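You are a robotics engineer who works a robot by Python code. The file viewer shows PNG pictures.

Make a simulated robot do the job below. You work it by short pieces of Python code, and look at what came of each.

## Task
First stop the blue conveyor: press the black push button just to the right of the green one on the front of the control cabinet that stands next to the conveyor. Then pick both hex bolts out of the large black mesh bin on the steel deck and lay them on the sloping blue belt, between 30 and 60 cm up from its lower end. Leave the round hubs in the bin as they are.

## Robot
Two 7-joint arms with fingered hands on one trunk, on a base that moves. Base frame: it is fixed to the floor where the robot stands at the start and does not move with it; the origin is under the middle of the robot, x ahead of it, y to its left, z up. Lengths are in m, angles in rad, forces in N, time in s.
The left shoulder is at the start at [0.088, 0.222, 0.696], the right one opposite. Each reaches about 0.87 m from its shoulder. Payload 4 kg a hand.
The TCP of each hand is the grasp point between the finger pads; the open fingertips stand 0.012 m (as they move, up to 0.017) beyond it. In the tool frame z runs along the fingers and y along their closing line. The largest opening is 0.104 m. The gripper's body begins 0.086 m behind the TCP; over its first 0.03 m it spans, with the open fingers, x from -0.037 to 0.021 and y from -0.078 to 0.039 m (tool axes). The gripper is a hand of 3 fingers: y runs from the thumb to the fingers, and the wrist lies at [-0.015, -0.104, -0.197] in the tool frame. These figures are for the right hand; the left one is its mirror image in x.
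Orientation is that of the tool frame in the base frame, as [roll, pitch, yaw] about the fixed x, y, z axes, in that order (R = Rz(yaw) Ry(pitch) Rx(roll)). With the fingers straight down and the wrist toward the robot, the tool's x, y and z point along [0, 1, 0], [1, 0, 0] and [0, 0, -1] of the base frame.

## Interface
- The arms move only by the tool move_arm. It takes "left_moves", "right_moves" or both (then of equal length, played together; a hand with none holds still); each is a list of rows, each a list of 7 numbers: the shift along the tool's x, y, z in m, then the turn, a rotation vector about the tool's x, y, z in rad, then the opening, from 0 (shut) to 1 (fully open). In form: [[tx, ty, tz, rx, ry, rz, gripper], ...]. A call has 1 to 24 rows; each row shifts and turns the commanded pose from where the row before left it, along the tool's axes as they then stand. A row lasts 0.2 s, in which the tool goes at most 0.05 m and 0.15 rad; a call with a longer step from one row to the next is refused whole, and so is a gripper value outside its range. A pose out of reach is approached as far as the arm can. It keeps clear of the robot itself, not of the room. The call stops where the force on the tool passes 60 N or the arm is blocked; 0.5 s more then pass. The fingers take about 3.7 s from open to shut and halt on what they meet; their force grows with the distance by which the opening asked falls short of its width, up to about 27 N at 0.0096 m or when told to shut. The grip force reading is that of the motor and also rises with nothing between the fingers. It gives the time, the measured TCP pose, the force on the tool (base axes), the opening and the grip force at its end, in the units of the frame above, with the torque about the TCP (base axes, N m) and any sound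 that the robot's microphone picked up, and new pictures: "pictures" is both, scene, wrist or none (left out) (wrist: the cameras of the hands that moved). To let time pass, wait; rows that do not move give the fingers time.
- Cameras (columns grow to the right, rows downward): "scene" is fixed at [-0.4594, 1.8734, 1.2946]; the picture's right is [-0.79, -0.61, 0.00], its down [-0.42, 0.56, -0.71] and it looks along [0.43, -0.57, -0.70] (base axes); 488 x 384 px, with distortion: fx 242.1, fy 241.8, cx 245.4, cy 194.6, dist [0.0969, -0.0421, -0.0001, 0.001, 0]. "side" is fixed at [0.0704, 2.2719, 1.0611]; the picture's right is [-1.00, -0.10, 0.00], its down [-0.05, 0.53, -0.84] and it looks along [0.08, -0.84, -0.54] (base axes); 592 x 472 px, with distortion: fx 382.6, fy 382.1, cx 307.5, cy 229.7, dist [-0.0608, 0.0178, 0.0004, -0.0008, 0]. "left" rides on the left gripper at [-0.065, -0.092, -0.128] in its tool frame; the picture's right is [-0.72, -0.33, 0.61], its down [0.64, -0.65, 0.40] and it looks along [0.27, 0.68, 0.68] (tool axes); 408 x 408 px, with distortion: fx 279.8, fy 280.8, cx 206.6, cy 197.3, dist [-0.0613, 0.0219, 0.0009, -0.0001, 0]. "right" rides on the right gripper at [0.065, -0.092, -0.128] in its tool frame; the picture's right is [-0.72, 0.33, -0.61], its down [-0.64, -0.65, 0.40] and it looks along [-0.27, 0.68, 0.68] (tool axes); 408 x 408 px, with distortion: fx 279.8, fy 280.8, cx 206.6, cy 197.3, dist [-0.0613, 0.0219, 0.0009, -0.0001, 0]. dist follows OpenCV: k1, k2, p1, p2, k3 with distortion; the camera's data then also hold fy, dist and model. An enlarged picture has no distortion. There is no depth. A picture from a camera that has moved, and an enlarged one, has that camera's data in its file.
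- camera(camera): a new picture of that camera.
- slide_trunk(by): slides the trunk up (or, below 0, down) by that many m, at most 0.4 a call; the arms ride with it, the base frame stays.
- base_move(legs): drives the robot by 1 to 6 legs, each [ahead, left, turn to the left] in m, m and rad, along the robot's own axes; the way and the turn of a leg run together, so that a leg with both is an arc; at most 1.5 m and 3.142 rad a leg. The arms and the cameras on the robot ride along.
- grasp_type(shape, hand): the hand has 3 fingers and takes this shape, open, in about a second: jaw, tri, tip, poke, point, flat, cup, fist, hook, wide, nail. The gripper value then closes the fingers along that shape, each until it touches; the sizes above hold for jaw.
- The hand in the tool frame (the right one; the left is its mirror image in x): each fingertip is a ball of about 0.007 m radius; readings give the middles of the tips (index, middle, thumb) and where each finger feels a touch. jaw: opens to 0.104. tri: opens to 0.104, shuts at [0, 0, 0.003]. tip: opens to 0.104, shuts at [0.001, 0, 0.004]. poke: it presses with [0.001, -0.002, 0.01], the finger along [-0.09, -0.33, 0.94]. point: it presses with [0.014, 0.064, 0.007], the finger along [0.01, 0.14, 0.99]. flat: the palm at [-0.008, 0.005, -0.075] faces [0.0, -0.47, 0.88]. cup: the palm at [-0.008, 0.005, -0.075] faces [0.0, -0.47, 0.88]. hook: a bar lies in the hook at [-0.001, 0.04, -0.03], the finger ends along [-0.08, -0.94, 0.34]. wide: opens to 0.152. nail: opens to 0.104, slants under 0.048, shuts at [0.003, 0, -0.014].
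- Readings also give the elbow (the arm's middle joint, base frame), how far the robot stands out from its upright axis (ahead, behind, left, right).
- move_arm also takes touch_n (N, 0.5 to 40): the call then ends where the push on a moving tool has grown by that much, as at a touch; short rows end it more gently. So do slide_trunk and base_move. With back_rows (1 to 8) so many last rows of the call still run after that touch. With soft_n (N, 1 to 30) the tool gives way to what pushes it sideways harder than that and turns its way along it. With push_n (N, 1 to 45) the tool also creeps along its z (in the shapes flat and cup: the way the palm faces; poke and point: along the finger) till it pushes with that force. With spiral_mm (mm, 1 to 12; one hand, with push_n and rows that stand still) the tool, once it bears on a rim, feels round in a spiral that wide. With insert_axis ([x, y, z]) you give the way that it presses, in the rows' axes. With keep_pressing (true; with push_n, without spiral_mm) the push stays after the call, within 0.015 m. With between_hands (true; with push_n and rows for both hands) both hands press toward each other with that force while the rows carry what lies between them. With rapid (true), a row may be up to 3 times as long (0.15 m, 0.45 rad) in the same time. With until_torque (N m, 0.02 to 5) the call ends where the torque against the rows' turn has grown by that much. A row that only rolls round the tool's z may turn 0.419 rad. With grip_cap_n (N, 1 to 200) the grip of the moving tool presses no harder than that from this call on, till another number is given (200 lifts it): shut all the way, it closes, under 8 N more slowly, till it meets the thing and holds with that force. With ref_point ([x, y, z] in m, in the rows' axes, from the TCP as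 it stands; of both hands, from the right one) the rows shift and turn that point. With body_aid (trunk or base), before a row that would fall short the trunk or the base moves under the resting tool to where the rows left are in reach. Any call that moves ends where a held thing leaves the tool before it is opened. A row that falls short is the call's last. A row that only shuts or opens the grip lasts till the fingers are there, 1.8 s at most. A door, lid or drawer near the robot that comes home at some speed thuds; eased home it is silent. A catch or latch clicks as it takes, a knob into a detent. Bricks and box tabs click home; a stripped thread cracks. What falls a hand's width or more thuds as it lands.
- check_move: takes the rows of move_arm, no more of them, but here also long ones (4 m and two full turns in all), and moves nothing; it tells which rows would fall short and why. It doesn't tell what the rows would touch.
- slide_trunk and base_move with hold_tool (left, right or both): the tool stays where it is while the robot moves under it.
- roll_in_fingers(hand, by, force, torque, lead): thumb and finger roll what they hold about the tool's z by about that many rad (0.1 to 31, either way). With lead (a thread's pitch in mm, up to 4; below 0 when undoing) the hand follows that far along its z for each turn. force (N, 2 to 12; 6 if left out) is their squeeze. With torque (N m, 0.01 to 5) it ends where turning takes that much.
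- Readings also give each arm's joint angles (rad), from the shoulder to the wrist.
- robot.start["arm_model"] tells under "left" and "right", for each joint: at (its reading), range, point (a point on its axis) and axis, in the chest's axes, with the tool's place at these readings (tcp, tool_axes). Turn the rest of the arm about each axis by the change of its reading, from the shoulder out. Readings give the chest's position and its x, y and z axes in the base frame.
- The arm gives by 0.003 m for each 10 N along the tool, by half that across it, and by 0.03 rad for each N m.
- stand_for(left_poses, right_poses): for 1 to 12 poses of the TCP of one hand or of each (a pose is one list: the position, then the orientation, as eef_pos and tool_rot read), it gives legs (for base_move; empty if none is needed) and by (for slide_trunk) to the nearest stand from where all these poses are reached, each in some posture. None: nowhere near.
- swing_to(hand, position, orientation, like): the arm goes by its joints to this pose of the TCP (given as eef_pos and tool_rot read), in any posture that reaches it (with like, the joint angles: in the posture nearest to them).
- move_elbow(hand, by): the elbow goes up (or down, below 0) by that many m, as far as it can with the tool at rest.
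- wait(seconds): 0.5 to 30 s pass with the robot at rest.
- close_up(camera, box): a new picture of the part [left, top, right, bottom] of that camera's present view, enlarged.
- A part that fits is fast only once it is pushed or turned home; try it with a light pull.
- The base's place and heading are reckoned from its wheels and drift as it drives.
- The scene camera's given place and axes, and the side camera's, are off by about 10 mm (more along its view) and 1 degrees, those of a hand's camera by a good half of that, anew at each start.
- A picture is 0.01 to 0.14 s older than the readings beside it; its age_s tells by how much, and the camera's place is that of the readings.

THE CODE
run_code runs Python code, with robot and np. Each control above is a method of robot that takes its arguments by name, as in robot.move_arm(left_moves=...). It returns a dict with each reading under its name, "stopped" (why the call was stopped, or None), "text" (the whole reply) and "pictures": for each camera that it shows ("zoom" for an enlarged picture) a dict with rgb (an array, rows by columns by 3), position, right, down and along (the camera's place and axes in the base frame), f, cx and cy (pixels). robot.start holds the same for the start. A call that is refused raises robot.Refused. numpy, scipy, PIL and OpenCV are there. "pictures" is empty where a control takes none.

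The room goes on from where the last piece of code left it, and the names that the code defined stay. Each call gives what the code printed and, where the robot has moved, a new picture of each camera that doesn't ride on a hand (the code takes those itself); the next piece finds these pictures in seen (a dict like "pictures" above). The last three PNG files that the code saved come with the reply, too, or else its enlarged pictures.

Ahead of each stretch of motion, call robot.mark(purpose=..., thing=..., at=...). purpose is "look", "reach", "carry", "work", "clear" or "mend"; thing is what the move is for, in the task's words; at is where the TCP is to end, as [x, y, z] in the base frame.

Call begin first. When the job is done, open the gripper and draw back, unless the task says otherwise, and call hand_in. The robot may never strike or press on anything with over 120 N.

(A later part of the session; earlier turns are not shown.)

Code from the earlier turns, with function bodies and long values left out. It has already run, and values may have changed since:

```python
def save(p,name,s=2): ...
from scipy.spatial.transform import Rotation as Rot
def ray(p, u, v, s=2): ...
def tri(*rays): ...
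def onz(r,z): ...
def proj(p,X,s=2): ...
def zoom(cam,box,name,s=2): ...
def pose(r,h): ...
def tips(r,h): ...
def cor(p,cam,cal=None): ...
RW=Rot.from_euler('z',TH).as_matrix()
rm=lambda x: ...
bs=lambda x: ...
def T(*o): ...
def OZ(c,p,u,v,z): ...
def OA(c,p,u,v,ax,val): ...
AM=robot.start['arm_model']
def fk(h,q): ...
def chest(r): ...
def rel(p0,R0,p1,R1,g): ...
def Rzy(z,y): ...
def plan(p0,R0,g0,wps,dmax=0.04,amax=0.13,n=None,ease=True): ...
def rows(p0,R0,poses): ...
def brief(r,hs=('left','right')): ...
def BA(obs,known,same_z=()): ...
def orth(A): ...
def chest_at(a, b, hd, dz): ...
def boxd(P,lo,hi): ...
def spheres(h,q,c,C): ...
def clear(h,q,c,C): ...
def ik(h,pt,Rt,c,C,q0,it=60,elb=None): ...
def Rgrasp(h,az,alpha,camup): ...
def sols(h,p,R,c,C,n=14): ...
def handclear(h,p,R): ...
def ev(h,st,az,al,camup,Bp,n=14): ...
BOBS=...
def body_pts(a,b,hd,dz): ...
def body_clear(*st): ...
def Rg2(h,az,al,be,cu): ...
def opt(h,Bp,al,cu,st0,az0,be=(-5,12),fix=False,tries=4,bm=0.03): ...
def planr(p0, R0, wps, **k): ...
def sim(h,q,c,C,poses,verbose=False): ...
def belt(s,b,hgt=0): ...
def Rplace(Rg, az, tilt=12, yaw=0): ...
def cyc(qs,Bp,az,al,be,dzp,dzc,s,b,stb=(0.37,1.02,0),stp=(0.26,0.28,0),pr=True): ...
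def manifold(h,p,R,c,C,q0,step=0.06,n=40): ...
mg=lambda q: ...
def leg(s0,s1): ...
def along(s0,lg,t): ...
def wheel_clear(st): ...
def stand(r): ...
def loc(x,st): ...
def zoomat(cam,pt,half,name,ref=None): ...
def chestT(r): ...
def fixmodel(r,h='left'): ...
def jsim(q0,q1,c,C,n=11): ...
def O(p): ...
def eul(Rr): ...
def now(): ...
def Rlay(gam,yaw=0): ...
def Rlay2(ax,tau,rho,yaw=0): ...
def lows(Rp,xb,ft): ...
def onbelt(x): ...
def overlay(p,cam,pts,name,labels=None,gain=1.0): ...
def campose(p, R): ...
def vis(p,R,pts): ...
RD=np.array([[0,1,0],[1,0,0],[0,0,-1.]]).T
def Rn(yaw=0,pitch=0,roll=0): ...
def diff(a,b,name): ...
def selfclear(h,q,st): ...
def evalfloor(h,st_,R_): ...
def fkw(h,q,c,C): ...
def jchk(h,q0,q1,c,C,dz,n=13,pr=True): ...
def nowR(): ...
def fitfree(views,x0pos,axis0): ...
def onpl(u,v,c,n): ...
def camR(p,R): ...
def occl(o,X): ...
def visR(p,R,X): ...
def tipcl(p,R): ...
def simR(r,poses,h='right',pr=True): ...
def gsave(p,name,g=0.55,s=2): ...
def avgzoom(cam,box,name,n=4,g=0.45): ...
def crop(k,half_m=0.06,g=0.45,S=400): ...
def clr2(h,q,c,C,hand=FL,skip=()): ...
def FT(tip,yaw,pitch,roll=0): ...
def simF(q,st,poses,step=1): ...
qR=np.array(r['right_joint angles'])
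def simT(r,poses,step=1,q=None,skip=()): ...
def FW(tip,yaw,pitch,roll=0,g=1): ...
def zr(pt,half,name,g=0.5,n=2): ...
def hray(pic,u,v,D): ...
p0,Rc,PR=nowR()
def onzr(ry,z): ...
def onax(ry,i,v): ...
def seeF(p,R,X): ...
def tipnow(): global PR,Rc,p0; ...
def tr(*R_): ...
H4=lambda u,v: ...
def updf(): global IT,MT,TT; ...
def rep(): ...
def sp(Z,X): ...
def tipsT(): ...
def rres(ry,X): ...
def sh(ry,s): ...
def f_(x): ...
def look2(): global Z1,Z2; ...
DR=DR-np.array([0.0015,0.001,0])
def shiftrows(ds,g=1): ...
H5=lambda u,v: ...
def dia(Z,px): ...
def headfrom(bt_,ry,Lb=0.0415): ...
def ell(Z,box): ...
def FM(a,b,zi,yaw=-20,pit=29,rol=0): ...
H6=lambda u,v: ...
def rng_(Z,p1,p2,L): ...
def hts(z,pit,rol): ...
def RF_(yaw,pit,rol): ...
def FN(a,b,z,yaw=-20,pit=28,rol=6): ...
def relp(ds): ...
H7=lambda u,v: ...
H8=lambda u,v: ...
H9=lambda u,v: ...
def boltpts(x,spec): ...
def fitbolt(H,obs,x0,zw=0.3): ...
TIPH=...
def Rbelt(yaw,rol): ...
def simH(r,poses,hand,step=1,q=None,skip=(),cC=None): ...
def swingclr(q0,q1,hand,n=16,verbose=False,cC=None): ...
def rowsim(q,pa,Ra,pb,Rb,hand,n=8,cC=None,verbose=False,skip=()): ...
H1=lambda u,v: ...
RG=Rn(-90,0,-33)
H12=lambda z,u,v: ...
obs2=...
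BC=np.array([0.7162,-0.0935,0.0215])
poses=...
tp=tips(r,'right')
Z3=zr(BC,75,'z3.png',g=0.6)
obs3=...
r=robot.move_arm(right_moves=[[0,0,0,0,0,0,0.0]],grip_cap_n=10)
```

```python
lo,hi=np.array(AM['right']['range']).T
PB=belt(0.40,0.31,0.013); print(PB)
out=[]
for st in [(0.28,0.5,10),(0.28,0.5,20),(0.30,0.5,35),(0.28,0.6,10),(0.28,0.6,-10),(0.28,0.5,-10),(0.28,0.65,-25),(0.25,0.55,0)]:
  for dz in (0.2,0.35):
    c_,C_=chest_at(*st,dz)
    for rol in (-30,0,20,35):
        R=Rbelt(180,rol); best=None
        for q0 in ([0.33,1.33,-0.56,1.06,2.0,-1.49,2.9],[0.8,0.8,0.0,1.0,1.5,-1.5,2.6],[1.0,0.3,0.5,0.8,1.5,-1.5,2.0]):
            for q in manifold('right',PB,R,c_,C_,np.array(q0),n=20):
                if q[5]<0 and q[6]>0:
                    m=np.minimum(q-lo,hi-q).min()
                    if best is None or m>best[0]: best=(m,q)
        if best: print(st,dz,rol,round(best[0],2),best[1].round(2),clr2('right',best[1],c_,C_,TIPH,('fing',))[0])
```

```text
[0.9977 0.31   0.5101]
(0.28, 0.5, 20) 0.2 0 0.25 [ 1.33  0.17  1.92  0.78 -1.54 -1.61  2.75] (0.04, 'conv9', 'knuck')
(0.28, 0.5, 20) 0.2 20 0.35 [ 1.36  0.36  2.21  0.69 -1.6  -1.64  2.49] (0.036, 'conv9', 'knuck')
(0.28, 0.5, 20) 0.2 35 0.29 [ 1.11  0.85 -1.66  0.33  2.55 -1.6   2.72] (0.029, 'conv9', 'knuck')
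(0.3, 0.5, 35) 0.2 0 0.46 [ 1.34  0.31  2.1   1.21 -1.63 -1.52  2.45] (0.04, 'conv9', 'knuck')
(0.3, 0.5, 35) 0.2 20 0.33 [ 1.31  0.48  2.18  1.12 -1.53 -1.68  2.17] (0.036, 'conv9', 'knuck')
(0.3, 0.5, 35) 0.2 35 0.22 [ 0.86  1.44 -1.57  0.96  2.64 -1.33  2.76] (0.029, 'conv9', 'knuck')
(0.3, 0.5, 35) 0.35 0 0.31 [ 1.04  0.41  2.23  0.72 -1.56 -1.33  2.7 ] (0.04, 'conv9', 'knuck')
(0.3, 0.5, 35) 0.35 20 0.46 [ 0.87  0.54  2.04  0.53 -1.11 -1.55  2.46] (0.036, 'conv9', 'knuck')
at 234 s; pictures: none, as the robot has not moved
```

```python
c,C=chestT(r)
wps=[(O([0.712,-0.092,0.045]),RW@RG,0),(O([0.68,-0.01,0.08]),RW@Rn(-88,0,-35),0),(O([0.60,0.07,0.13]),RW@Rn(-88,0,-35),0),(O([0.52,0.09,0.22]),RW@Rn(-92,0,-35),0),(O([0.50,0.09,0.30]),RW@Rn(-100,0,-35),0)]
poses=plan(p0,Rc,0,wps,dmax=0.03); print(len(poses))
qE=simH(r,poses,TIPH)
for st in [(0.29,0.5,25),(0.29,0.5,30),(0.29,0.47,25),(0.30,0.5,35)]:
    print(st,wheel_clear(st),[round(float(body_clear(*st,dz).min()),3) for dz in (0.2,0.3)])
    for dz in (0.2,0.3):
      c_,C_=chest_at(*st,dz)
      for rol in (0,15,30):
        q,e=ik('right',PB,Rbelt(180,rol),c_,C_,np.array([0.6,1.3,-0.9,1.1,-1.14,1.4,0.1]))
        print('   ',dz,rol,q.round(2),round(e,4),clr2('right',q,c_,C_,TIPH,('fing','knuck','palm'))[0])
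```

```text
16
[ 0.714 -0.093  0.039] [-0.05  0.45  0.39  1.1  -0.25 -0.64  1.82] 0.0001 (0.017, 'cab', 'fing') (0.02, 'box', 'fore') (0.089, 'legR', 'elbow') el [0.32 0.14 0.32] wr [0.59 0.01 0.2 ]
[ 0.706 -0.082  0.056] [-0.12  0.43  0.39  1.24 -0.22 -0.7   1.8 ] 0.0 (0.024, 'box', 'wrist') (0.024, 'box', 'wrist') (0.084, 'legR', 'elbow') el [0.3  0.14 0.31] wr [0.58 0.02 0.21]
[ 0.697 -0.054  0.066] [-0.18  0.38  0.38  1.38 -0.25 -0.76  1.81] 0.0 (0.019, 'ctrl', 'cam') (0.019, 'ctrl', 'cam') (0.068, 'legR', 'elbow') el [0.28 0.15 0.31] wr [0.57 0.05 0.22]
[ 0.686 -0.022  0.075] [-0.23  0.32  0.36  1.51 -0.29 -0.81  1.82] 0.0 (0.024, 'endpl', 'wrist') (0.024, 'endpl', 'wrist') (0.052, 'legR', 'elbow') el [0.26 0.17 0.3 ] wr [0.56 0.08 0.23]
[0.672 0.002 0.086] [-0.28  0.27  0.34  1.63 -0.32 -0.85  1.82] 0.0 (0.025, 'endpl', 'wrist') (0.025, 'endpl', 'wrist') (0.044, 'legR', 'elbow') el [0.24 0.18 0.3 ] wr [0.54 0.1  0.24]
[0.654 0.026 0.097] [-0.34  0.22  0.32  1.75 -0.35 -0.9   1.82] 0.0 (0.022, 'conv0', 'cam') (0.022, 'conv0', 'cam') (0.041, 'torso', 'upper') el [0.21 0.19 0.3 ] wr [0.53 0.13 0.25]
[0.634 0.047 0.108] [-0.41  0.17  0.29  1.86 -0.38 -0.94  1.82] 0.0 (0.015, 'conv0', 'cam') (0.015, 'conv0', 'cam') (0.023, 'torso', 'elbow') el [0.19 0.21 0.3 ] wr [0.5  0.15 0.26]
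[0.612 0.063 0.121] [-0.48  0.13  0.27  1.96 -0.4  -0.97  1.81] 0.0 (0.013, 'endpl', 'cam') (0.013, 'endpl', 'cam') (0.007, 'torso', 'elbow') el [0.17 0.22 0.31] wr [0.48 0.16 0.27]
[0.592 0.073 0.136] [-0.54  0.1   0.25  2.06 -0.41 -0.99  1.8 ] 0.0 (0.011, 'endpl', 'cam') (0.011, 'endpl', 'cam') (-0.007, 'torso', 'elbow') el [0.15 0.23 0.31] wr [0.46 0.17 0.29]
[0.57  0.08  0.155] [-0.61  0.07  0.24  2.16 -0.41 -1.03  1.79] 0.0 (0.026, 'endpl', 'cam') (0.026, 'endpl', 'cam') (-0.023, 'torso', 'elbow') el [0.13 0.24 0.32] wr [0.44 0.18 0.31]
[0.548 0.086 0.178] [-0.68  0.05  0.23  2.27 -0.41 -1.07  1.78] 0.0 (0.047, 'endpl', 'cam') (0.047, 'endpl', 'cam') (-0.038, 'torso', 'elbow') el [0.11 0.25 0.33] wr [0.42 0.19 0.33]
[0.53  0.089 0.202] [-0.74  0.03  0.23  2.37 -0.4  -1.11  1.77] 0.0 (0.063, 'box', 'fing') (0.064, 'endpl', 'cam') (-0.047, 'torso', 'elbow') el [0.09 0.25 0.34] wr [0.41 0.2  0.35]
[0.517 0.09  0.227] [-0.77  0.02  0.23  2.46 -0.39 -1.18  1.75] 0.0 (0.064, 'box', 'fing') (0.074, 'endpl', 'cam') (-0.052, 'torso', 'elbow') el [0.08 0.25 0.35] wr [0.4  0.2  0.38]
[0.508 0.09  0.254] [-0.82  0.69  0.    2.46 -0.32 -1.48  2.42] 0.0248 (0.056, 'box', 'fing') (0.059, 'box', 'elbow') (0.085, 'torso', 'wrist') el [0.11 0.07 0.43] wr [0.4  0.2  0.38]
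[0.502 0.09  0.284] [-0.77  0.76  0.    2.46 -0.27 -1.58  2.48] 0.0509 (0.033, 'box', 'elbow') (0.033, 'box', 'elbow') (0.09, 'torso', 'wrist') el [0.13 0.05 0.43] wr [0.42 0.2  0.39]
[0.5  0.09 0.3 ] [-0.75  0.98 -0.05  2.46 -0.16 -1.72  2.68] 0.0668 (-0.023, 'box', 'elbow') (-0.023, 'box', 'elbow') (0.096, 'torso', 'wrist') el [0.17 0.01 0.47] wr [0.42 0.2  0.4 ]
(0.29, 0.5, 25) (0.205, 'box') [0.116, 0.184]
    0.2 0 [ 0.93  1.09 -1.1   0.99 -1.48  1.55  0.47] 0.0002 (0.091, 'conv10', 'flange')
    0.2 15 [ 0.84  1.13 -1.    0.95 -1.33  1.52  0.2 ] 0.0 (0.09, 'conv11', 'flange')
    0.2 30 [ 0.79  1.1  -0.91  0.79 -1.18  1.56 -0.11] 0.0 (0.068, 'conv12', 'cam')
    0.3 0 [ 0.88  0.86 -1.14  0.63 -1.51  1.42  0.3 ] 0.0 (0.091, 'conv10', 'flange')
    0.3 15 [ 0.83  0.88 -1.04  0.55 -1.37  1.42 -0.01] 0.0 (0.09, 'conv11', 'flange')
    0.3 30 [ 0.87  0.79 -1.13  0.23 -1.07  1.5  -0.42] 0.0058 (0.073, 'conv11', 'cam')
(0.29, 0.5, 30) (0.177, 'box') [0.113, 0.177]
    0.2 0 [ 0.83  1.23 -1.07  1.08 -1.43  1.51  0.49] 0.0001 (0.091, 'conv10', 'flange')
    0.2 15 [ 0.73  1.26 -0.96  1.03 -1.26  1.47  0.21] 0.0001 (0.09, 'conv11', 'flange')
    0.2 30 [ 0.66  1.23 -0.87  0.88 -1.1   1.52 -0.11] 0.0 (0.068, 'conv12', 'cam')
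    0.3 0 [ 0.78  1.01 -1.12  0.78 -1.46  1.38  0.35] 0.0002 (0.091, 'conv10', 'flange')
    0.3 15 [ 0.71  1.03 -1.    0.7  -1.3   1.38  0.03] 0.0 (0.09, 'conv11', 'flange')
    0.3 30 [ 0.73  0.91 -0.93  0.34 -1.16  1.51 -0.39] 0.0001 (0.068, 'conv12', 'cam')
(0.29, 0.47, 25) (0.18, 'box') [0.124, 0.179]
    0.2 0 [ 0.96  1.04 -1.11  0.99 -1.49  1.56  0.52] 0.0 (0.091, 'conv10', 'flange')
    0.2 15 [ 0.87  1.09 -1.01  0.97 -1.34  1.51  0.26] 0.0 (0.09, 'conv11', 'flange')
    0.2 30 [ 0.81  1.08 -0.91  0.84 -1.19  1.54 -0.04] 0.0 (0.068, 'conv12', 'cam')
    0.3 0 [ 0.91  0.81 -1.15  0.63 -1.52  1.42  0.35] 0.0001 (0.091, 'conv10', 'flange')
    0.3 15 [ 0.84  0.85 -1.04  0.59 -1.38  1.41  0.06] 0.0 (0.09, 'conv11', 'flange')
    0.3 30 [ 0.89  0.73 -1.01  0.19 -1.2   1.51 -0.4 ] 0.0021 (0.07, 'conv12', 'cam')
(0.3, 0.5, 35) (0.153, 'box') [0.097, 0.145]
    0.2 0 [ 0.68  1.38 -1.03  1.21 -1.35  1.44  0.52] 0.0 (0.091, 'conv10', 'flange')
    0.2 15 [ 0.56  1.42 -0.92  1.16 -1.16  1.39  0.22] 0.0001 (0.09, 'conv11', 'flange')
    0.2 30 [ 0.48  1.38 -0.83  1.01 -0.98  1.44 -0.11] 0.0 (0.068, 'conv12', 'cam')
    0.3 0 [ 0.65  1.17 -1.08  0.95 -1.4   1.32  0.4 ] 0.0 (0.091, 'conv10', 'flange')
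    0.3 15 [ 0.55  1.19 -0.97  0.88 -1.22  1.31  0.08] 0.0 (0.09, 'conv11', 'flange')
    0.3 30 [ 0.52  1.12 -0.88  0.66 -1.06  1.41 -0.29] 0.0002 (0.068, 'conv12', 'cam')
at 234 s; pictures: none, as the robot has not moved
```

```python
wps=[(O([0.713,-0.092,0.04]),RW@RG,0),(O([0.698,-0.06,0.058]),RW@RG,0)]
poses=plan(p0,Rc,0,wps,n=6)
qE=simH(r,poses,TIPH)
sN=np.array(stand(r))-[DR[0],DR[1],0]; print(sN); dzN=c[2]-0.6886
qL=np.array(r['left_joint angles'])
def drivesim(s0,s1,dz0,dz1,qR,n=10):
    lg=np.array(leg(s0,s1)); s=np.array(s0,float)
    for i in range(n):
        h=np.radians(s[2])+lg[2]/n/2; s[0]+=(np.cos(h)*lg[0]-np.sin(h)*lg[1])/n; s[1]+=(np.sin(h)*lg[0]+np.cos(h)*lg[1])/n; s[2]+=np.degrees(lg[2])/n
        dz=dz0+(dz1-dz0)*(i+1)/n; c_,C_=chest_at(*s,dz)
        print(s.round(2),round(dz,2),fkw('right',qR,c_,C_)[0].round(2),clr2('right',qR,c_,C_,TIPH)[0],clr2('left',qL,c_,C_,TIPH)[0],wheel_clear(s),round(float(body_clear(*s,dz).min()),3))
S1=(-0.03,0.68,sN[2]); S2=(0.29,0.5,30); DZ=0.23
drivesim(sN,S1,dzN,dzN,qE,8); print(); drivesim(S1,S1,dzN,DZ,qE,5); print()
for rol in (0,15):
    c2,C2=chest_at(*S2,DZ); PP=belt(0.42,0.31,0.11); RP=Rbelt(180,rol)
    qP,e=ik('right',PP,RP,c2,C2,np.array([0.73,1.26,-0.96,1.03,-1.26,1.47,0.21])); print(qP.round(2),e)
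    c1,C1=chest_at(*S1,DZ); print(swingclr(qE,qP,TIPH,n=12,verbose=True,cC=(c1,C1)))
drivesim(S1,S2,DZ,DZ,qP,8)
```

```text
[ 0.716 -0.093  0.029] [-0.03  0.45  0.39  1.04 -0.28 -0.61  1.84] 0.0 (0.019, 'cab', 'cam') (0.019, 'cab', 'cam') (0.088, 'legR', 'elbow') el [0.33 0.14 0.32] wr [0.6  0.01 0.19]
[ 0.713 -0.092  0.04 ] [-0.06  0.45  0.39  1.11 -0.25 -0.64  1.82] 0.0 (0.017, 'cab', 'fing') (0.021, 'box', 'fore') (0.089, 'legR', 'elbow') el [0.32 0.14 0.32] wr [0.59 0.01 0.2 ]
[ 0.71  -0.088  0.047] [-0.08  0.44  0.39  1.17 -0.24 -0.68  1.81] 0.0 (0.02, 'cab', 'fing') (0.023, 'box', 'fore') (0.087, 'legR', 'elbow') el [0.31 0.14 0.32] wr [0.59 0.02 0.2 ]
[ 0.705 -0.079  0.053] [-0.11  0.43  0.39  1.23 -0.24 -0.71  1.81] 0.0 (0.024, 'cab', 'fing') (0.028, 'box', 'wrist') (0.082, 'legR', 'elbow') el [0.3  0.14 0.31] wr [0.59 0.03 0.21]
[ 0.701 -0.067  0.057] [-0.14  0.4   0.38  1.3  -0.25 -0.75  1.81] 0.0 (0.025, 'ctrl', 'cam') (0.025, 'ctrl', 'cam') (0.074, 'legR', 'elbow') el [0.29 0.15 0.31] wr [0.58 0.04 0.21]
[ 0.698 -0.06   0.058] [-0.15  0.39  0.38  1.33 -0.27 -0.76  1.82] 0.0002 (0.025, 'ctrl', 'cam') (0.025, 'ctrl', 'cam') (0.069, 'legR', 'elbow') el [0.29 0.15 0.31] wr [0.58 0.04 0.22]
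[ 0.178   0.4964 10.5704]
[ 0.15  0.52 10.57] -0.09 [ 0.67 -0.03  0.05] (0.044, 'box', 'flange') (0.084, 'chN14', 'fing') (0.335, 'box') 0.209
[ 0.13  0.54 10.57] -0.09 [ 0.64 -0.01  0.05] (0.045, 'box', 'palm') (0.101, 'chN14', 'fing') (0.367, 'box') 0.234
[ 0.1   0.57 10.57] -0.09 [0.61 0.02 0.05] (0.037, 'box', 'knuck') (0.111, 'chN14', 'fing') (0.389, 'box') 0.251
[ 0.07  0.59 10.57] -0.09 [0.59 0.04 0.05] (0.028, 'box', 'knuck') (0.128, 'chN14', 'fing') (0.398, 'handle') 0.269
[ 0.05  0.61 10.57] -0.09 [0.56 0.06 0.05] (0.04, 'box', 'knuck') (0.152, 'chN14', 'fing') (0.375, 'handle') 0.288
[ 0.02  0.63 10.57] -0.09 [0.54 0.08 0.05] (0.057, 'box', 'fing') (0.179, 'chN14', 'fing') (0.352, 'handle') 0.305
[-0.    0.66 10.57] -0.09 [0.51 0.11 0.05] (0.08, 'box', 'fing') (0.208, 'chN14', 'fing') (0.329, 'handle') 0.323
[-0.03  0.68 10.57] -0.09 [0.48 0.13 0.05] (0.103, 'box', 'fing') (0.238, 'chN14', 'fing') (0.309, 'handle') 0.311

[-0.03  0.68 10.57] -0.02 [0.48 0.13 0.11] (0.103, 'box', 'fing') (0.272, 'chN14', 'fing') (0.309, 'handle') 0.311
[-0.03  0.68 10.57] 0.04 [0.48 0.13 0.18] (0.103, 'box', 'fing') (0.315, 'chN14', 'fing') (0.309, 'handle') 0.311
[-0.03  0.68 10.57] 0.1 [0.48 0.13 0.24] (0.103, 'box', 'fing') (0.363, 'chN14', 'fing') (0.309, 'handle') 0.311
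[-0.03  0.68 10.57] 0.17 [0.48 0.13 0.31] (0.101, 'endpl', 'fing') (0.412, 'chN14', 'fing') (0.309, 'handle') 0.311
[-0.03  0.68 10.57] 0.23 [0.48 0.13 0.37] (0.068, 'sign', 'fing') (0.463, 'chN14', 'fing') (0.309, 'handle') 0.311

[ 0.85  1.37 -1.02  1.27 -1.38  1.6   0.58] 9.642614916141886e-06
0.08 [0.58  0.17  0.428] (-0.006, 'endpl', 'fing') 0.399 (0.094, 'torso', 'upper')
0.17 [0.654 0.227 0.488] (-0.003, 'endpl', 'fing') 0.45 (0.107, 'torso', 'upper')
0.25 [0.703 0.293 0.54 ] (0.023, 'chN0', 'fing') 0.496 (0.12, 'torso', 'upper')
0.33 [0.729 0.36  0.579] (0.035, 'chN2', 'fing') 0.532 (0.131, 'torso', 'upper')
0.42 [0.734 0.419 0.602] (0.033, 'chN3', 'fing') 0.556 (0.141, 'torso', 'upper')
0.5 [0.724 0.462 0.61 ] (0.033, 'chN4', 'fing') 0.568 (0.15, 'torso', 'upper')
0.58 [0.704 0.483 0.605] (0.025, 'chN4', 'fing') 0.571 (0.158, 'torso', 'upper')
0.67 [0.679 0.48  0.593] (0.007, 'chN5', 'fing') 0.568 (0.166, 'torso', 'upper')
0.75 [0.653 0.452 0.582] (0.006, 'bar1', 'fing') 0.557 (0.174, 'torso', 'upper')
0.83 [0.625 0.404 0.577] (0.012, 'bar0', 'fing') 0.547 (0.182, 'torso', 'upper')
0.92 [0.595 0.341 0.585] (0.059, 'bar0', 'fing') 0.552 (0.19, 'torso', 'upper')
1.0 [0.561 0.27  0.608] (0.116, 'endpl', 'fing') 0.576 (0.2, 'torso', 'upper')
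((-0.006, 'endpl', 'fing'), np.float64(0.399), (0.094, 'torso', 'upper'))
[ 0.74  1.41 -0.92  1.23 -1.2   1.53  0.31] 0.00019532571892723317
0.08 [0.572 0.162 0.424] (0.001, 'endpl', 'fing') 0.395 (0.095, 'torso', 'upper')
0.17 [0.642 0.208 0.479] (-0.016, 'endpl', 'fing') 0.442 (0.109, 'torso', 'upper')
0.25 [0.69  0.263 0.528] (0.033, 'chN0', 'fing') 0.485 (0.123, 'torso', 'upper')
0.33 [0.719 0.32  0.567] (0.04, 'chN1', 'fing') 0.52 (0.135, 'torso', 'upper')
0.42 [0.729 0.371 0.592] (0.047, 'chN2', 'fing') 0.546 (0.146, 'torso', 'upper')
0.5 [0.726 0.41  0.604] (0.051, 'chN2', 'fing') 0.563 (0.155, 'torso', 'upper')
0.58 [0.711 0.432 0.605] (0.048, 'chN4', 'fing') 0.572 (0.164, 'torso', 'upper')
0.67 [0.69  0.434 0.6  ] (0.033, 'chN4', 'fing') 0.574 (0.172, 'torso', 'upper')
0.75 [0.663 0.417 0.592] (0.024, 'chN4', 'fing') 0.568 (0.179, 'torso', 'upper')
0.83 [0.633 0.381 0.588] (0.026, 'bar0', 'fing') 0.558 (0.187, 'torso', 'upper')
0.92 [0.6   0.33  0.592] (0.07, 'chN2', 'fing') 0.559 (0.196, 'torso', 'upper')
1.0 [0.561 0.27  0.608] (0.116, 'endpl', 'fing') 0.576 (0.205, 'torso', 'upper')
((-0.016, 'endpl', 'fing'), np.float64(0.395), (0.095, 'torso', 'upper'))
[ 0.01  0.65 13.  ] 0.23 [0.61 0.27 0.61] (0.099, 'endpl', 'fing') (0.45, 'chN14', 'fing') (0.324, 'handle') 0.311
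[ 0.04  0.62 15.43] 0.23 [0.67 0.27 0.61] (0.099, 'endpl', 'fing') (0.438, 'chN14', 'fing') (0.339, 'handle') 0.281
[ 0.08  0.6  17.86] 0.23 [0.72 0.27 0.61] (0.108, 'chN0', 'fing') (0.427, 'chN14', 'fing') (0.354, 'handle') 0.249
[ 0.12  0.58 20.29] 0.23 [0.77 0.27 0.61] (0.095, 'chF0', 'fing') (0.417, 'chN14', 'fing') (0.36, 'box') 0.222
[ 0.16  0.55 22.71] 0.23 [0.83 0.28 0.61] (0.072, 'chF0', 'fing') (0.408, 'chN14', 'fing') (0.315, 'box') 0.201
[ 0.2   0.53 25.14] 0.23 [0.88 0.29 0.61] (0.066, 'chF0', 'fing') (0.401, 'chN14', 'fing') (0.272, 'box') 0.183
[ 0.25  0.52 27.57] 0.23 [0.93 0.3  0.61] (0.088, 'chF0', 'fing') (0.395, 'chN14', 'fing') (0.227, 'box') 0.155
[ 0.29  0.5  30.  ] 0.23 [0.98 0.31 0.61] (0.092, 'conv11', 'fing') (0.372, 'chN14', 'upper') (0.177, 'box') 0.133
at 234 s; pictures: none, as the robot has not moved
```

```python
S2=(0.30,0.5,33); DZ=0.31
c2,C2=chest_at(*S2,DZ)
for rol in (0,10,20):
  for hh in (0.14,0.2):
    PP=belt(0.43,0.31,hh); RP=Rbelt(180,rol)
    qP,e=ik('right',PP,RP,c2,C2,np.array([0.6,1.2,-0.9,1.03,-1.26,1.47,0.21]))
    for S1 in ((-0.03,0.68,sN[2]),(-0.08,0.68,sN[2]),(-0.12,0.70,sN[2])):
        c1,C1=chest_at(*S1,DZ); print(rol,hh,qP.round(2),np.round(S1,2),swingclr(qE,qP,TIPH,n=24,cC=(c1,C1)))
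print(BOBS)
```

```text
0 0.14 [ 0.67  1.39 -0.94  1.3  -1.4   1.5   0.58] [-0.03  0.68 10.57] ((0.018, 'endpl', 'fing'), np.float64(0.451), (0.087, 'torso', 'upper'))
0 0.14 [ 0.67  1.39 -0.94  1.3  -1.4   1.5   0.58] [-0.08  0.68 10.57] ((0.048, 'bar1', 'fing'), np.float64(0.451), (0.087, 'torso', 'upper'))
0 0.14 [ 0.67  1.39 -0.94  1.3  -1.4   1.5   0.58] [-0.12  0.7  10.57] ((0.046, 'bar1', 'fing'), np.float64(0.451), (0.087, 'torso', 'upper'))
0 0.2 [ 0.66  1.52 -0.89  1.47 -1.33  1.55  0.65] [-0.03  0.68 10.57] ((0.025, 'endpl', 'fing'), np.float64(0.456), (0.088, 'torso', 'upper'))
0 0.2 [ 0.66  1.52 -0.89  1.47 -1.33  1.55  0.65] [-0.08  0.68 10.57] ((0.046, 'sign', 'knuck'), np.float64(0.456), (0.088, 'torso', 'upper'))
0 0.2 [ 0.66  1.52 -0.89  1.47 -1.33  1.55  0.65] [-0.12  0.7  10.57] ((0.061, 'sign', 'fing'), np.float64(0.456), (0.088, 'torso', 'upper'))
10 0.14 [ 0.59  1.42 -0.87  1.28 -1.27  1.45  0.39] [-0.03  0.68 10.57] ((0.019, 'endpl', 'fing'), np.float64(0.449), (0.088, 'torso', 'upper'))
10 0.14 [ 0.59  1.42 -0.87  1.28 -1.27  1.45  0.39] [-0.08  0.68 10.57] ((0.045, 'sign', 'knuck'), np.float64(0.449), (0.088, 'torso', 'upper'))
10 0.14 [ 0.59  1.42 -0.87  1.28 -1.27  1.45  0.39] [-0.12  0.7  10.57] ((0.06, 'sign', 'fing'), np.float64(0.449), (0.088, 'torso', 'upper'))
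10 0.2 [ 0.56  1.57 -0.81  1.45 -1.2   1.48  0.46] [-0.03  0.68 10.57] ((0.026, 'endpl', 'fing'), np.float64(0.455), (0.089, 'torso', 'upper'))
10 0.2 [ 0.56  1.57 -0.81  1.45 -1.2   1.48  0.46] [-0.08  0.68 10.57] ((0.043, 'sign', 'knuck'), np.float64(0.455), (0.089, 'torso', 'upper'))
10 0.2 [ 0.56  1.57 -0.81  1.45 -1.2   1.48  0.46] [-0.12  0.7  10.57] ((0.058, 'sign', 'fing'), np.float64(0.455), (0.089, 'torso', 'upper'))
20 0.14 [ 0.51  1.42 -0.8   1.22 -1.15  1.43  0.18] [-0.03  0.68 10.57] ((0.018, 'endpl', 'fing'), np.float64(0.447), (0.088, 'torso', 'upper'))
20 0.14 [ 0.51  1.42 -0.8   1.22 -1.15  1.43  0.18] [-0.08  0.68 10.57] ((0.042, 'sign', 'knuck'), np.float64(0.447), (0.088, 'torso', 'upper'))
20 0.14 [ 0.51  1.42 -0.8   1.22 -1.15  1.43  0.18] [-0.12  0.7  10.57] ((0.058, 'sign', 'fing'), np.float64(0.447), (0.088, 'torso', 'upper'))
20 0.2 [ 0.47  1.58 -0.75  1.4  -1.06  1.44  0.26] [-0.03  0.68 10.57] ((0.025, 'endpl', 'fing'), np.float64(0.453), (0.089, 'torso', 'upper'))
20 0.2 [ 0.47  1.58 -0.75  1.4  -1.06  1.44  0.26] [-0.08  0.68 10.57] ((0.04, 'sign', 'knuck'), np.float64(0.453), (0.089, 'torso', 'upper'))
20 0.2 [ 0.47  1.58 -0.75  1.4  -1.06  1.44  0.26] [-0.12  0.7  10.57] ((0.056, 'sign', 'fing'), np.float64(0.453), (0.089, 'torso', 'upper'))
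{'deck': ([0.223, 1.33, 0], [2, 2.6, 0.17]), 'handle': ([0.28, 1.285, 0.0], [0.47, 1.34, 0.18]), 'plate': ([1.02, 0.6, 0], [1.53, 1.1, 0.1])}
at 234 s; pictures: none, as the robot has not moved
```

```python
robot.mark(purpose='carry',thing='second hex bolt, to the sloping blue belt',at=[float(v) for v in O(belt(0.43,0.31,0.013))])
r=robot.move_arm(right_moves=rows(p0,Rc,poses)); rep(); print(r['right_grip_width'],r['right_gripper_force'])
tipnow(); print(rm(p0)-DR); gsave(PR,'right_now.png',0.6); Z5=zr(rm(p0)-DR,75,'z5.png',g=0.6)
```

```text
t 235.4 stopped None F room [ 0.  -0.1 -0.6] M [0.   0.01 0.01] tips [[0.0005, 0.0252, 0.0046], [-0.0092, -0.003, -0.0583], [-0.0001, -0.033, 0.0033]] touch [[-0.0002, 0.0207, 0.0046], None, [0.0002, -0.0271, 0.0016]] q [-0.134, 0.393, 0.36, 1.295, -0.291, -0.759, 1.85] elbow [0.297 0.149 0.308] trunk [-0.014, 0.926]
['stops so far: 1']
0.0427 10.6
middle [ 0.6783 -0.1656  0.0684] index [ 0.6934 -0.1562  0.0856] ypr [-90.3   0.1 -33. ]
[ 0.6976 -0.0597  0.0575]
at 235 s; pictures: scene, side, right_now.png, z5.png
```

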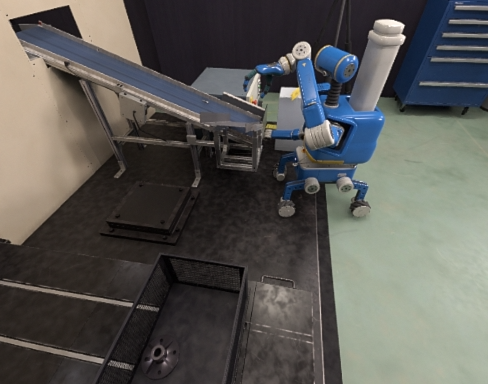

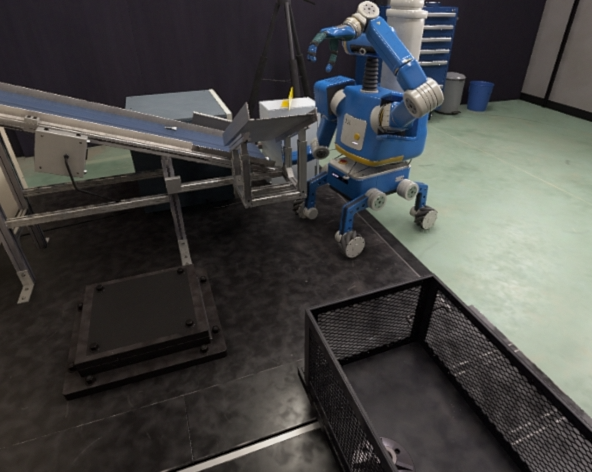

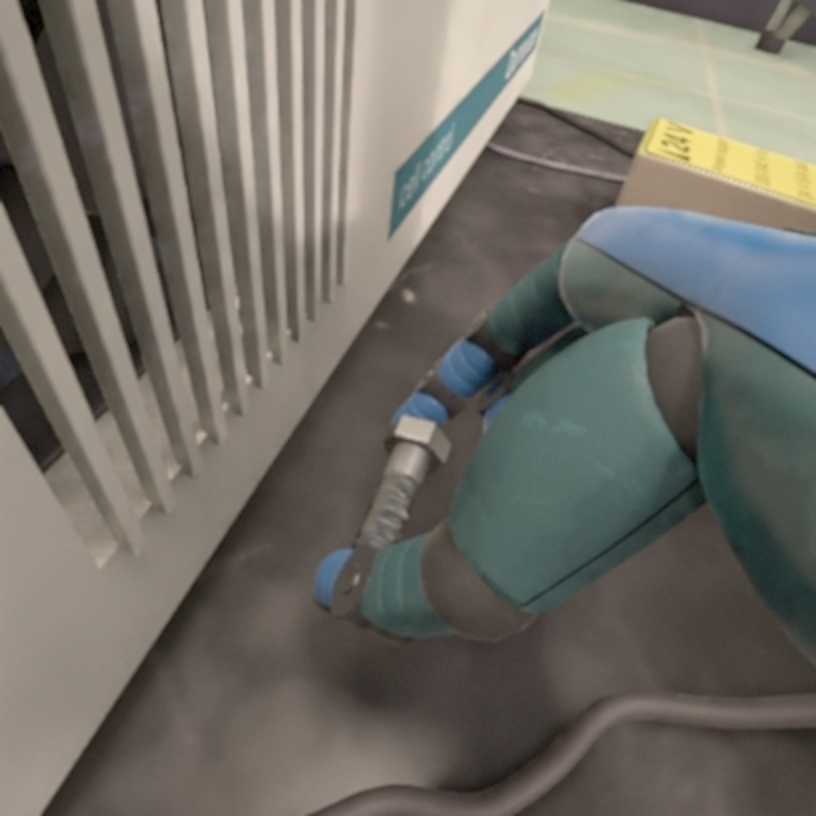

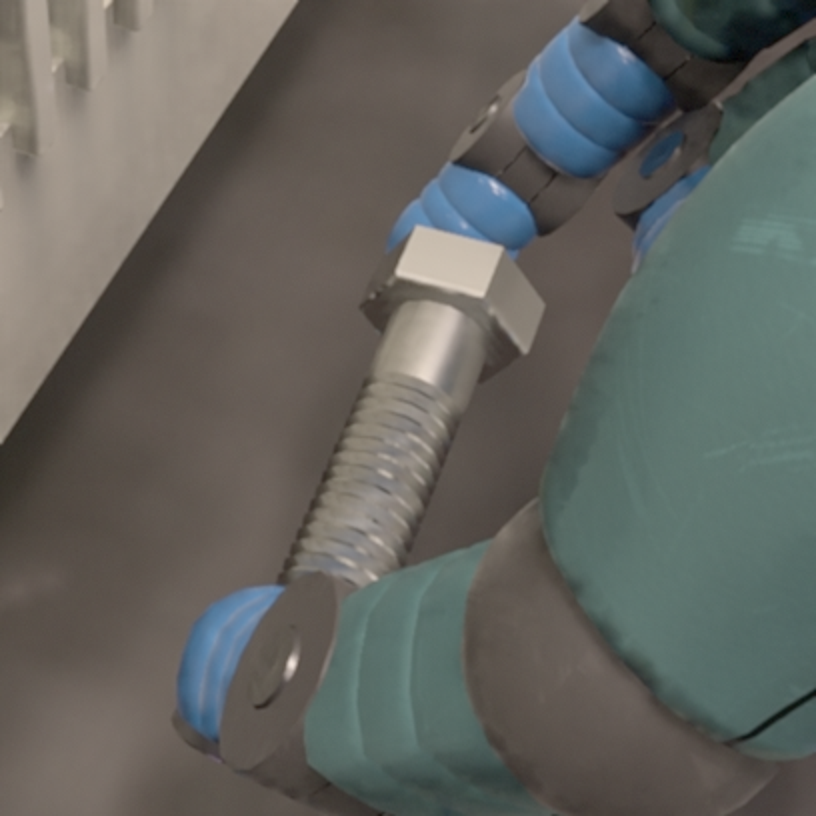

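```python
S1=(-0.11,0.72,sN[2]); qE=np.array(r['right_joint angles'])
drivesim(sN,S1,dzN,dzN,qE,12)
lg=leg(stand(r),(S1[0]+DR[0],S1[1]+DR[1],S1[2])); print(lg)
r=robot.base_move(legs=[lg]); rep(); print(r['right_grip_width'],stand(r))
if r['stopped'] is None and r['right_grip_width']>0.04:
    r=robot.slide_trunk(by=0.398); rep(); print(r['right_grip_width'])
tipnow(); print(rm(p0)-DR); gsave(PR,'right_now.png',0.6)
```

```text
[ 0.15  0.52 10.57] -0.09 [ 0.67 -0.03  0.04] (0.046, 'box', 'flange') (0.084, 'chN14', 'fing') (0.33, 'box') 0.204
[ 0.13  0.53 10.57] -0.09 [ 0.65 -0.02  0.04] (0.043, 'box', 'flange') (0.098, 'chN14', 'fing') (0.358, 'box') 0.228
[ 0.11  0.55 10.57] -0.09 [0.62 0.   0.04] (0.036, 'box', 'palm') (0.107, 'chN14', 'fing') (0.377, 'box') 0.247
[ 0.08  0.57 10.57] -0.09 [0.6  0.02 0.04] (0.025, 'box', 'knuck') (0.12, 'chN14', 'fing') (0.395, 'box') 0.263
[ 0.06  0.59 10.57] -0.09 [0.57 0.04 0.04] (0.023, 'box', 'knuck') (0.138, 'chN14', 'fing') (0.396, 'handle') 0.281
[ 0.03  0.61 10.57] -0.09 [0.55 0.06 0.04] (0.035, 'box', 'fing') (0.159, 'chN14', 'fing') (0.378, 'handle') 0.298
[ 0.01  0.63 10.57] -0.09 [0.53 0.08 0.04] (0.051, 'box', 'fing') (0.184, 'chN14', 'fing') (0.359, 'handle') 0.313
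[-0.01  0.65 10.57] -0.09 [0.5  0.1  0.04] (0.069, 'box', 'fing') (0.209, 'chN14', 'fing') (0.341, 'handle') 0.33
[-0.04  0.66 10.57] -0.09 [0.48 0.11 0.04] (0.088, 'box', 'fing') (0.236, 'chN14', 'fing') (0.326, 'handle') 0.328
[-0.06  0.68 10.57] -0.09 [0.45 0.13 0.04] (0.107, 'box', 'fing') (0.263, 'chN14', 'fing') (0.312, 'handle') 0.314
[-0.09  0.7  10.57] -0.09 [0.43 0.15 0.04] (0.125, 'box', 'fing') (0.291, 'chN14', 'fing') (0.301, 'handle') 0.303
[-0.11  0.72 10.57] -0.09 [0.41 0.17 0.04] (0.144, 'box', 'fing') (0.32, 'chN14', 'fing') (0.293, 'handle') 0.294
[-0.2420426348548179, 0.2726503951617142, 0.0]
t 238.0 stopped None F room [0.3 0.9 0.2] M [-0.    0.04  0.  ] tips [[0.0005, 0.0252, 0.0046], [-0.0092, -0.003, -0.0583], [0.0012, -0.0323, 0.003]] touch [[0.0004, 0.0211, 0.0039], None, [0.0008, -0.0275, 0.0019]] q [-0.134, 0.396, 0.363, 1.288, -0.272, -0.747, 1.848] elbow [0.004 0.369 0.308] trunk [-0.014, 0.926]
['stops so far: 1']
0.0423 (np.float64(-0.1321490933721627), np.float64(0.7067162281431745), np.float64(10.398482006425018))
t 243.4 stopped None F room [-0.8  0.1 -0.4] M [-0.01  0.   -0.01] tips [[0.0005, 0.0252, 0.0046], [-0.0092, -0.003, -0.0583], [0.0004, -0.0317, 0.0033]] touch [[0.0002, 0.0206, 0.0035], None, [0.0, -0.0273, 0.0021]] q [-0.124, 0.403, 0.365, 1.271, -0.269, -0.74, 1.845] elbow [0.009 0.37  0.706] trunk [-0.412, 0.528]
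['stops so far: 1']
0.0423
middle [0.3898 0.06   0.4667] index [0.4048 0.0695 0.4839] ypr [-90.1   0.1 -33.2]
[0.4087 0.166  0.4558]
at 243 s; pictures: scene, side, right_now.png
```

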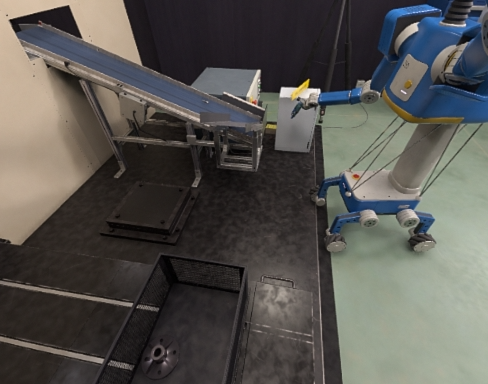

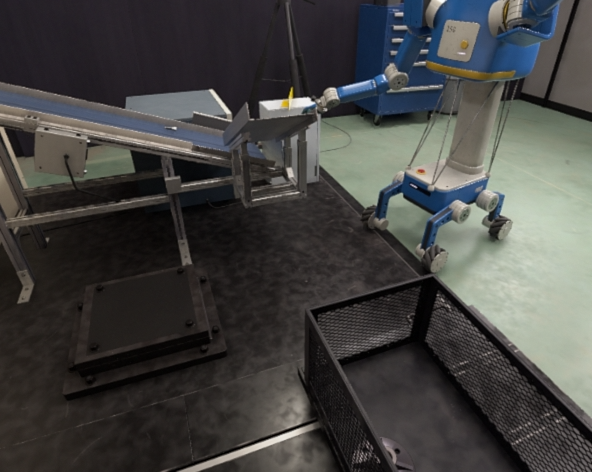

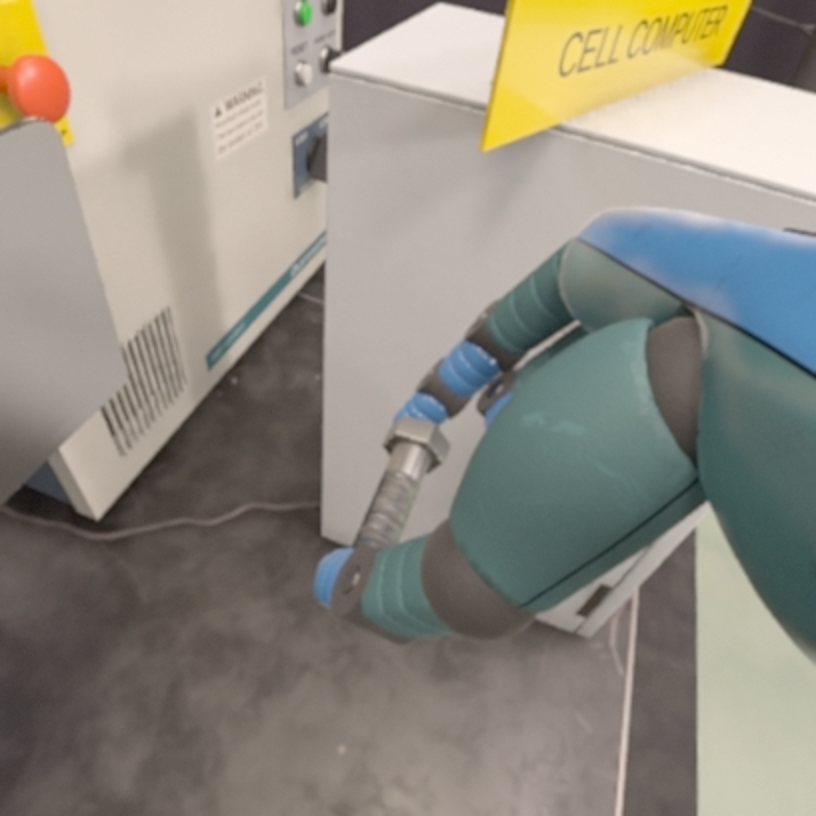

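```python
c,C=chestT(r); qE=np.array(r['right_joint angles']); DZ=c[2]-0.6886; print(DZ)
c2,C2=chest_at(*S2,DZ); PP=belt(0.43,0.31,0.17); RP=Rbelt(180,10)
qP,e=ik('right',PP,RP,c2,C2,np.array([0.57,1.5,-0.84,1.36,-1.23,1.46,0.42])); print(qP.round(2),e)
print(swingclr(qE,qP,TIPH,n=16,verbose=True))
pS,RS=fkw('right',qP,c,C); print(pS)
rowsim(qP,PP,RP,belt(0.43,0.31,0.01),RP,TIPH,n=4,cC=(c2,C2),verbose=True,skip=('fing',))
zz=avgzoom('right',[115,0,185,70],'btn.png',n=2,g=1)
```

```text
0.3106
[ 0.57  1.49 -0.84  1.37 -1.24  1.46  0.43] 4.1047778398182e-05
0.06 [0.473 0.182 0.496] (0.086, 'sign', 'knuck') 0.469 (0.095, 'torso', 'upper')
0.12 [0.527 0.208 0.541] (0.074, 'endpl', 'fing') 0.507 (0.107, 'torso', 'upper')
0.19 [0.57  0.241 0.583] (0.078, 'endpl', 'fing') 0.544 (0.118, 'torso', 'upper')
0.25 [0.602 0.279 0.619] (0.1, 'endpl', 'fing') 0.576 (0.129, 'torso', 'upper')
0.31 [0.623 0.319 0.649] (0.113, 'chN2', 'fing') 0.603 (0.139, 'torso', 'upper')
0.38 [0.633 0.357 0.67 ] (0.112, 'bar0', 'fing') 0.624 (0.148, 'torso', 'upper')
0.44 [0.635 0.391 0.684] (0.114, 'bar0', 'fing') 0.64 (0.156, 'torso', 'upper')
0.5 [0.629 0.418 0.69 ] (0.117, 'bar0', 'fing') 0.649 (0.164, 'torso', 'upper')
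0.56 [0.617 0.437 0.689] (0.114, 'bar1', 'fing') 0.654 (0.171, 'torso', 'upper')
0.62 [0.599 0.445 0.684] (0.099, 'bar1', 'fing') 0.656 (0.178, 'torso', 'upper')
0.69 [0.579 0.442 0.677] (0.086, 'bar1', 'fing') 0.654 (0.183, 'torso', 'upper')
0.75 [0.555 0.428 0.669] (0.086, 'bar1', 'fing') 0.644 (0.189, 'torso', 'upper')
0.81 [0.529 0.404 0.663] (0.109, 'bar1', 'fing') 0.634 (0.195, 'torso', 'upper')
0.88 [0.501 0.371 0.662] (0.137, 'bar0', 'fing') 0.629 (0.201, 'torso', 'upper')
0.94 [0.471 0.332 0.666] (0.177, 'bar0', 'fing') 0.633 (0.207, 'torso', 'upper')
1.0 [0.439 0.288 0.678] (0.221, 'bar0', 'fing') 0.645 (0.213, 'torso', 'upper')
((0.074, 'endpl', 'fing'), np.float64(0.469), (0.095, 'torso', 'upper'))
[0.4392 0.2882 0.6779]
0.25 [ 0.59  1.39 -0.87  1.24 -1.29  1.44  0.37] 0.0 (0.148, 'chF1', 'knuck') (0.203, 'torso', 'upper') [0.743 0.167 0.957]
0.5 [ 0.61  1.28 -0.9   1.08 -1.33  1.43  0.3 ] 0.0 (0.115, 'conv9', 'knuck') (0.191, 'torso', 'upper') [0.752 0.188 0.93 ]
0.75 [ 0.64  1.16 -0.93  0.88 -1.37  1.42  0.2 ] 0.0001 (0.076, 'conv9', 'knuck') (0.176, 'torso', 'upper') [0.761 0.217 0.903]
1.0 [ 0.71  0.99 -0.95  0.57 -1.4   1.41  0.05] 0.0 (0.036, 'conv9', 'knuck') (0.155, 'torso', 'upper') [0.77  0.265 0.875]
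at 243 s; pictures: btn.png
```

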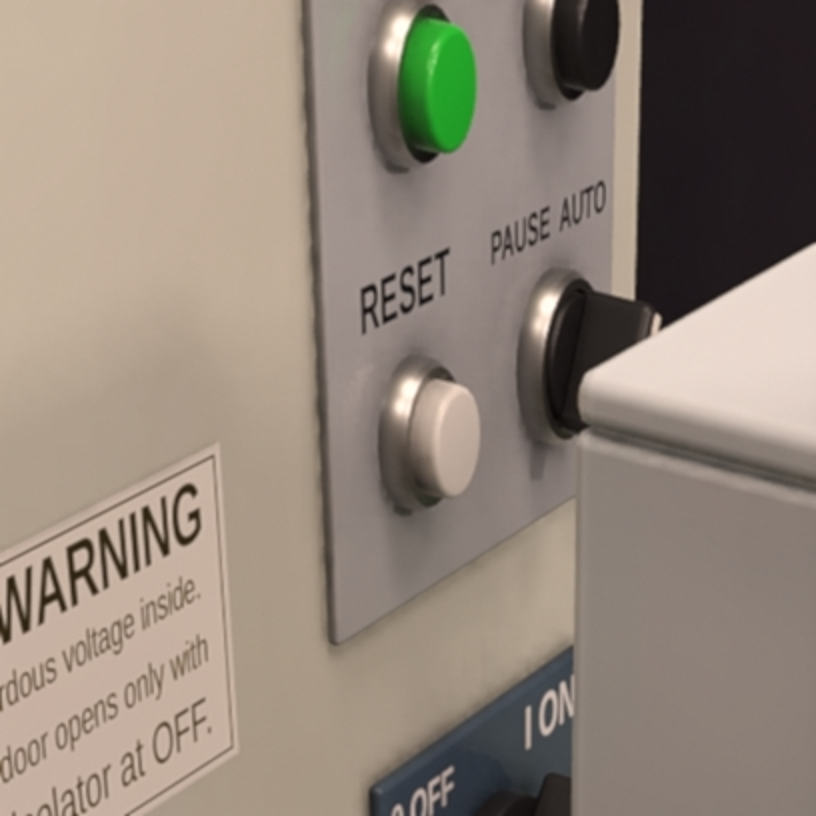

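```python
r=robot.swing_to(hand='right',position=[float(v) for v in O(pS)],orientation=eul(RS),like=[float(v) for v in qP]); rep(); print(r['right_grip_width'])
qR=np.array(r['right_joint angles']); sN=np.array(stand(r))-[DR[0],DR[1],0]; S2=(0.31,0.49,33)
ok=r['stopped'] is None and r['right_grip_width']>0.04 and np.abs(qR-qP).max()<0.5
drivesim(sN,S2,DZ,DZ,qR,8)
if ok:
    lg=leg(stand(r),(S2[0]+DR[0],S2[1]+DR[1],S2[2])); print(lg)
    r=robot.base_move(legs=[lg]); rep(); print(r['right_grip_width'],stand(r))
tipnow(); print(rm(p0)-DR,onbelt(rm(p0)-DR)); gsave(PR,'right_now.png',0.8)
```

```text
Traceback (most recent call last):
  File "code185", line 2, in <module>
    r=robot.swing_to(hand='right',position=[float(v) for v in O(pS)],orientation=eul(RS),like=[float(v) for v in qP]); rep(); print(r['right_grip_width'])
Refused: it found no way there; nothing moved
at 243 s; pictures: scene, side
```

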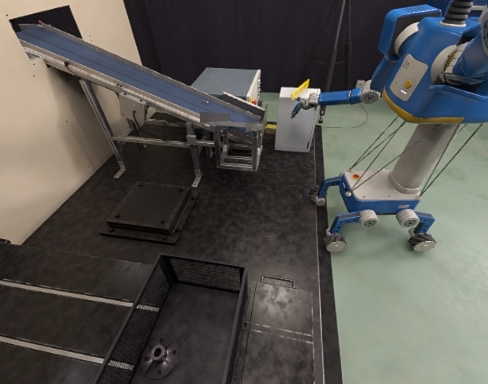

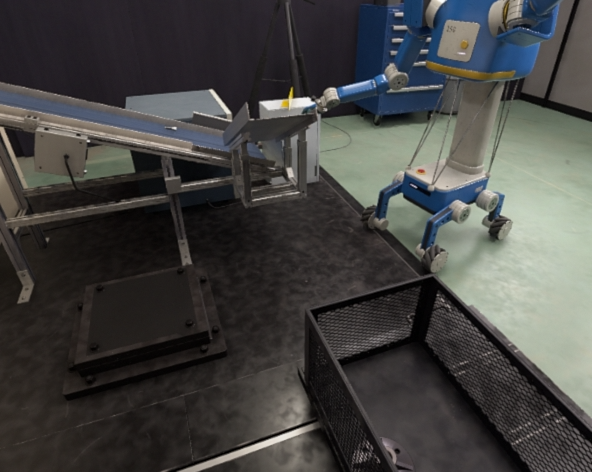

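```python
def dev(q0,q1):
    Ps=np.array([fk('right',q0+(q1-q0)*t)[0] for t in np.linspace(0,1,21)]); d=Ps[-1]-Ps[0]
    t=np.clip((Ps-Ps[0])@d/(d@d),0,1); return round(float(np.linalg.norm(Ps-Ps[0]-t[:,None]*d,axis=1).max()),3)
print(dev(qE,qP))
S2=(0.31,0.49,33); c2,C2=chest_at(*S2,DZ)
for t in (0.6,0.7,0.8):
    qt=qE+(qP-qE)*t; pt,Rt=fkw('right',qt,c2,C2); print(t,dev(qE,qt),pt.round(2),(Rot.from_matrix(Rt@RD.T).as_euler('ZYX',degrees=True)*[1,-1,-1]).round(0))
for k in (0.5,0.6,0.7,0.8):
    qt=qP.copy(); qt[4:]=qE[4:]+(qP-qE)[4:]*k; qt[4]=qP[4]; qt[6]=qP[6]+(qE[4]+qE[6]-qP[4]-qP[6])*(1-k)
    pt,Rt=fkw('right',qt,c2,C2)
    PP2=belt(0.43,0.30,0.18)
    q,e=ik('right',PP2,Rt,c2,C2,qt)
    print(k,dev(qE,q),q.round(2),round(e,4),(Rot.from_matrix(Rt@RD.T).as_euler('ZYX',degrees=True)*[1,-1,-1]).round(0),swingclr(qE,q,TIPH), rowsim(q,PP2,Rt,belt(0.43,0.31,0.05),RP,TIPH,n=10,cC=(c2,C2)))
```

```text
0.232
0.6 0.093 [1.08 0.51 0.68] [106.  18.  47.]
0.7 0.109 [1.05 0.49 0.67] [124.   1.  46.]
0.8 0.122 [1.03 0.45 0.65] [142. -13.  39.]
0.5 0.17 [ 0.19  1.92 -1.04  2.   -1.16 -0.28  1.68] 0.0002 [88. -7. 48.] ((0.068, 'sign', 'fing'), np.float64(0.475), (0.1, 'torso', 'upper')) (array([ 1.0021,  0.7952, -2.5456,  0.1373, -2.7412, -1.4943,  2.8624]), (0.015, 'conv11', 'fing'), (0.135, 'torso', 'upper'), np.float64(0.08571556731887442))
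0.6 0.168 [ 0.13  1.92 -0.87  1.95 -0.82  0.06  1.14] 0.0002 [102. -19.  43.] ((0.067, 'sign', 'fing'), np.float64(0.475), (0.101, 'torso', 'upper')) (array([ 0.6589,  1.1996, -1.0098,  0.9704, -1.3067,  1.3641,  0.2527]), (0.032, 'conv11', 'fing'), (0.18, 'torso', 'upper'), np.float64(2.6344357057323016e-05))
0.7 0.188 [ 0.21  1.88 -0.84  1.87 -1.06  0.4   1.15] 0.0 [120. -28.  34.] ((0.069, 'sign', 'fing'), np.float64(0.477), (0.1, 'torso', 'upper')) (array([ 0.6422,  1.1919, -0.9712,  0.9697, -1.3325,  1.3774,  0.2562]), (0.032, 'conv11', 'fing'), (0.18, 'torso', 'upper'), np.float64(3.8202155448843845e-05))
0.8 0.204 [ 0.31  1.79 -0.82  1.76 -1.11  0.76  0.94] 0.0 [141. -30.  23.] ((0.074, 'sign', 'knuck'), np.float64(0.476), (0.099, 'torso', 'upper')) (array([ 0.6375,  1.1897, -0.9604,  0.9695, -1.3398,  1.3812,  0.257 ]), (0.032, 'conv11', 'fing'), (0.179, 'torso', 'upper'), np.float64(1.6228552888104922e-05))
at 243 s; pictures: none, as the robot has not moved
```

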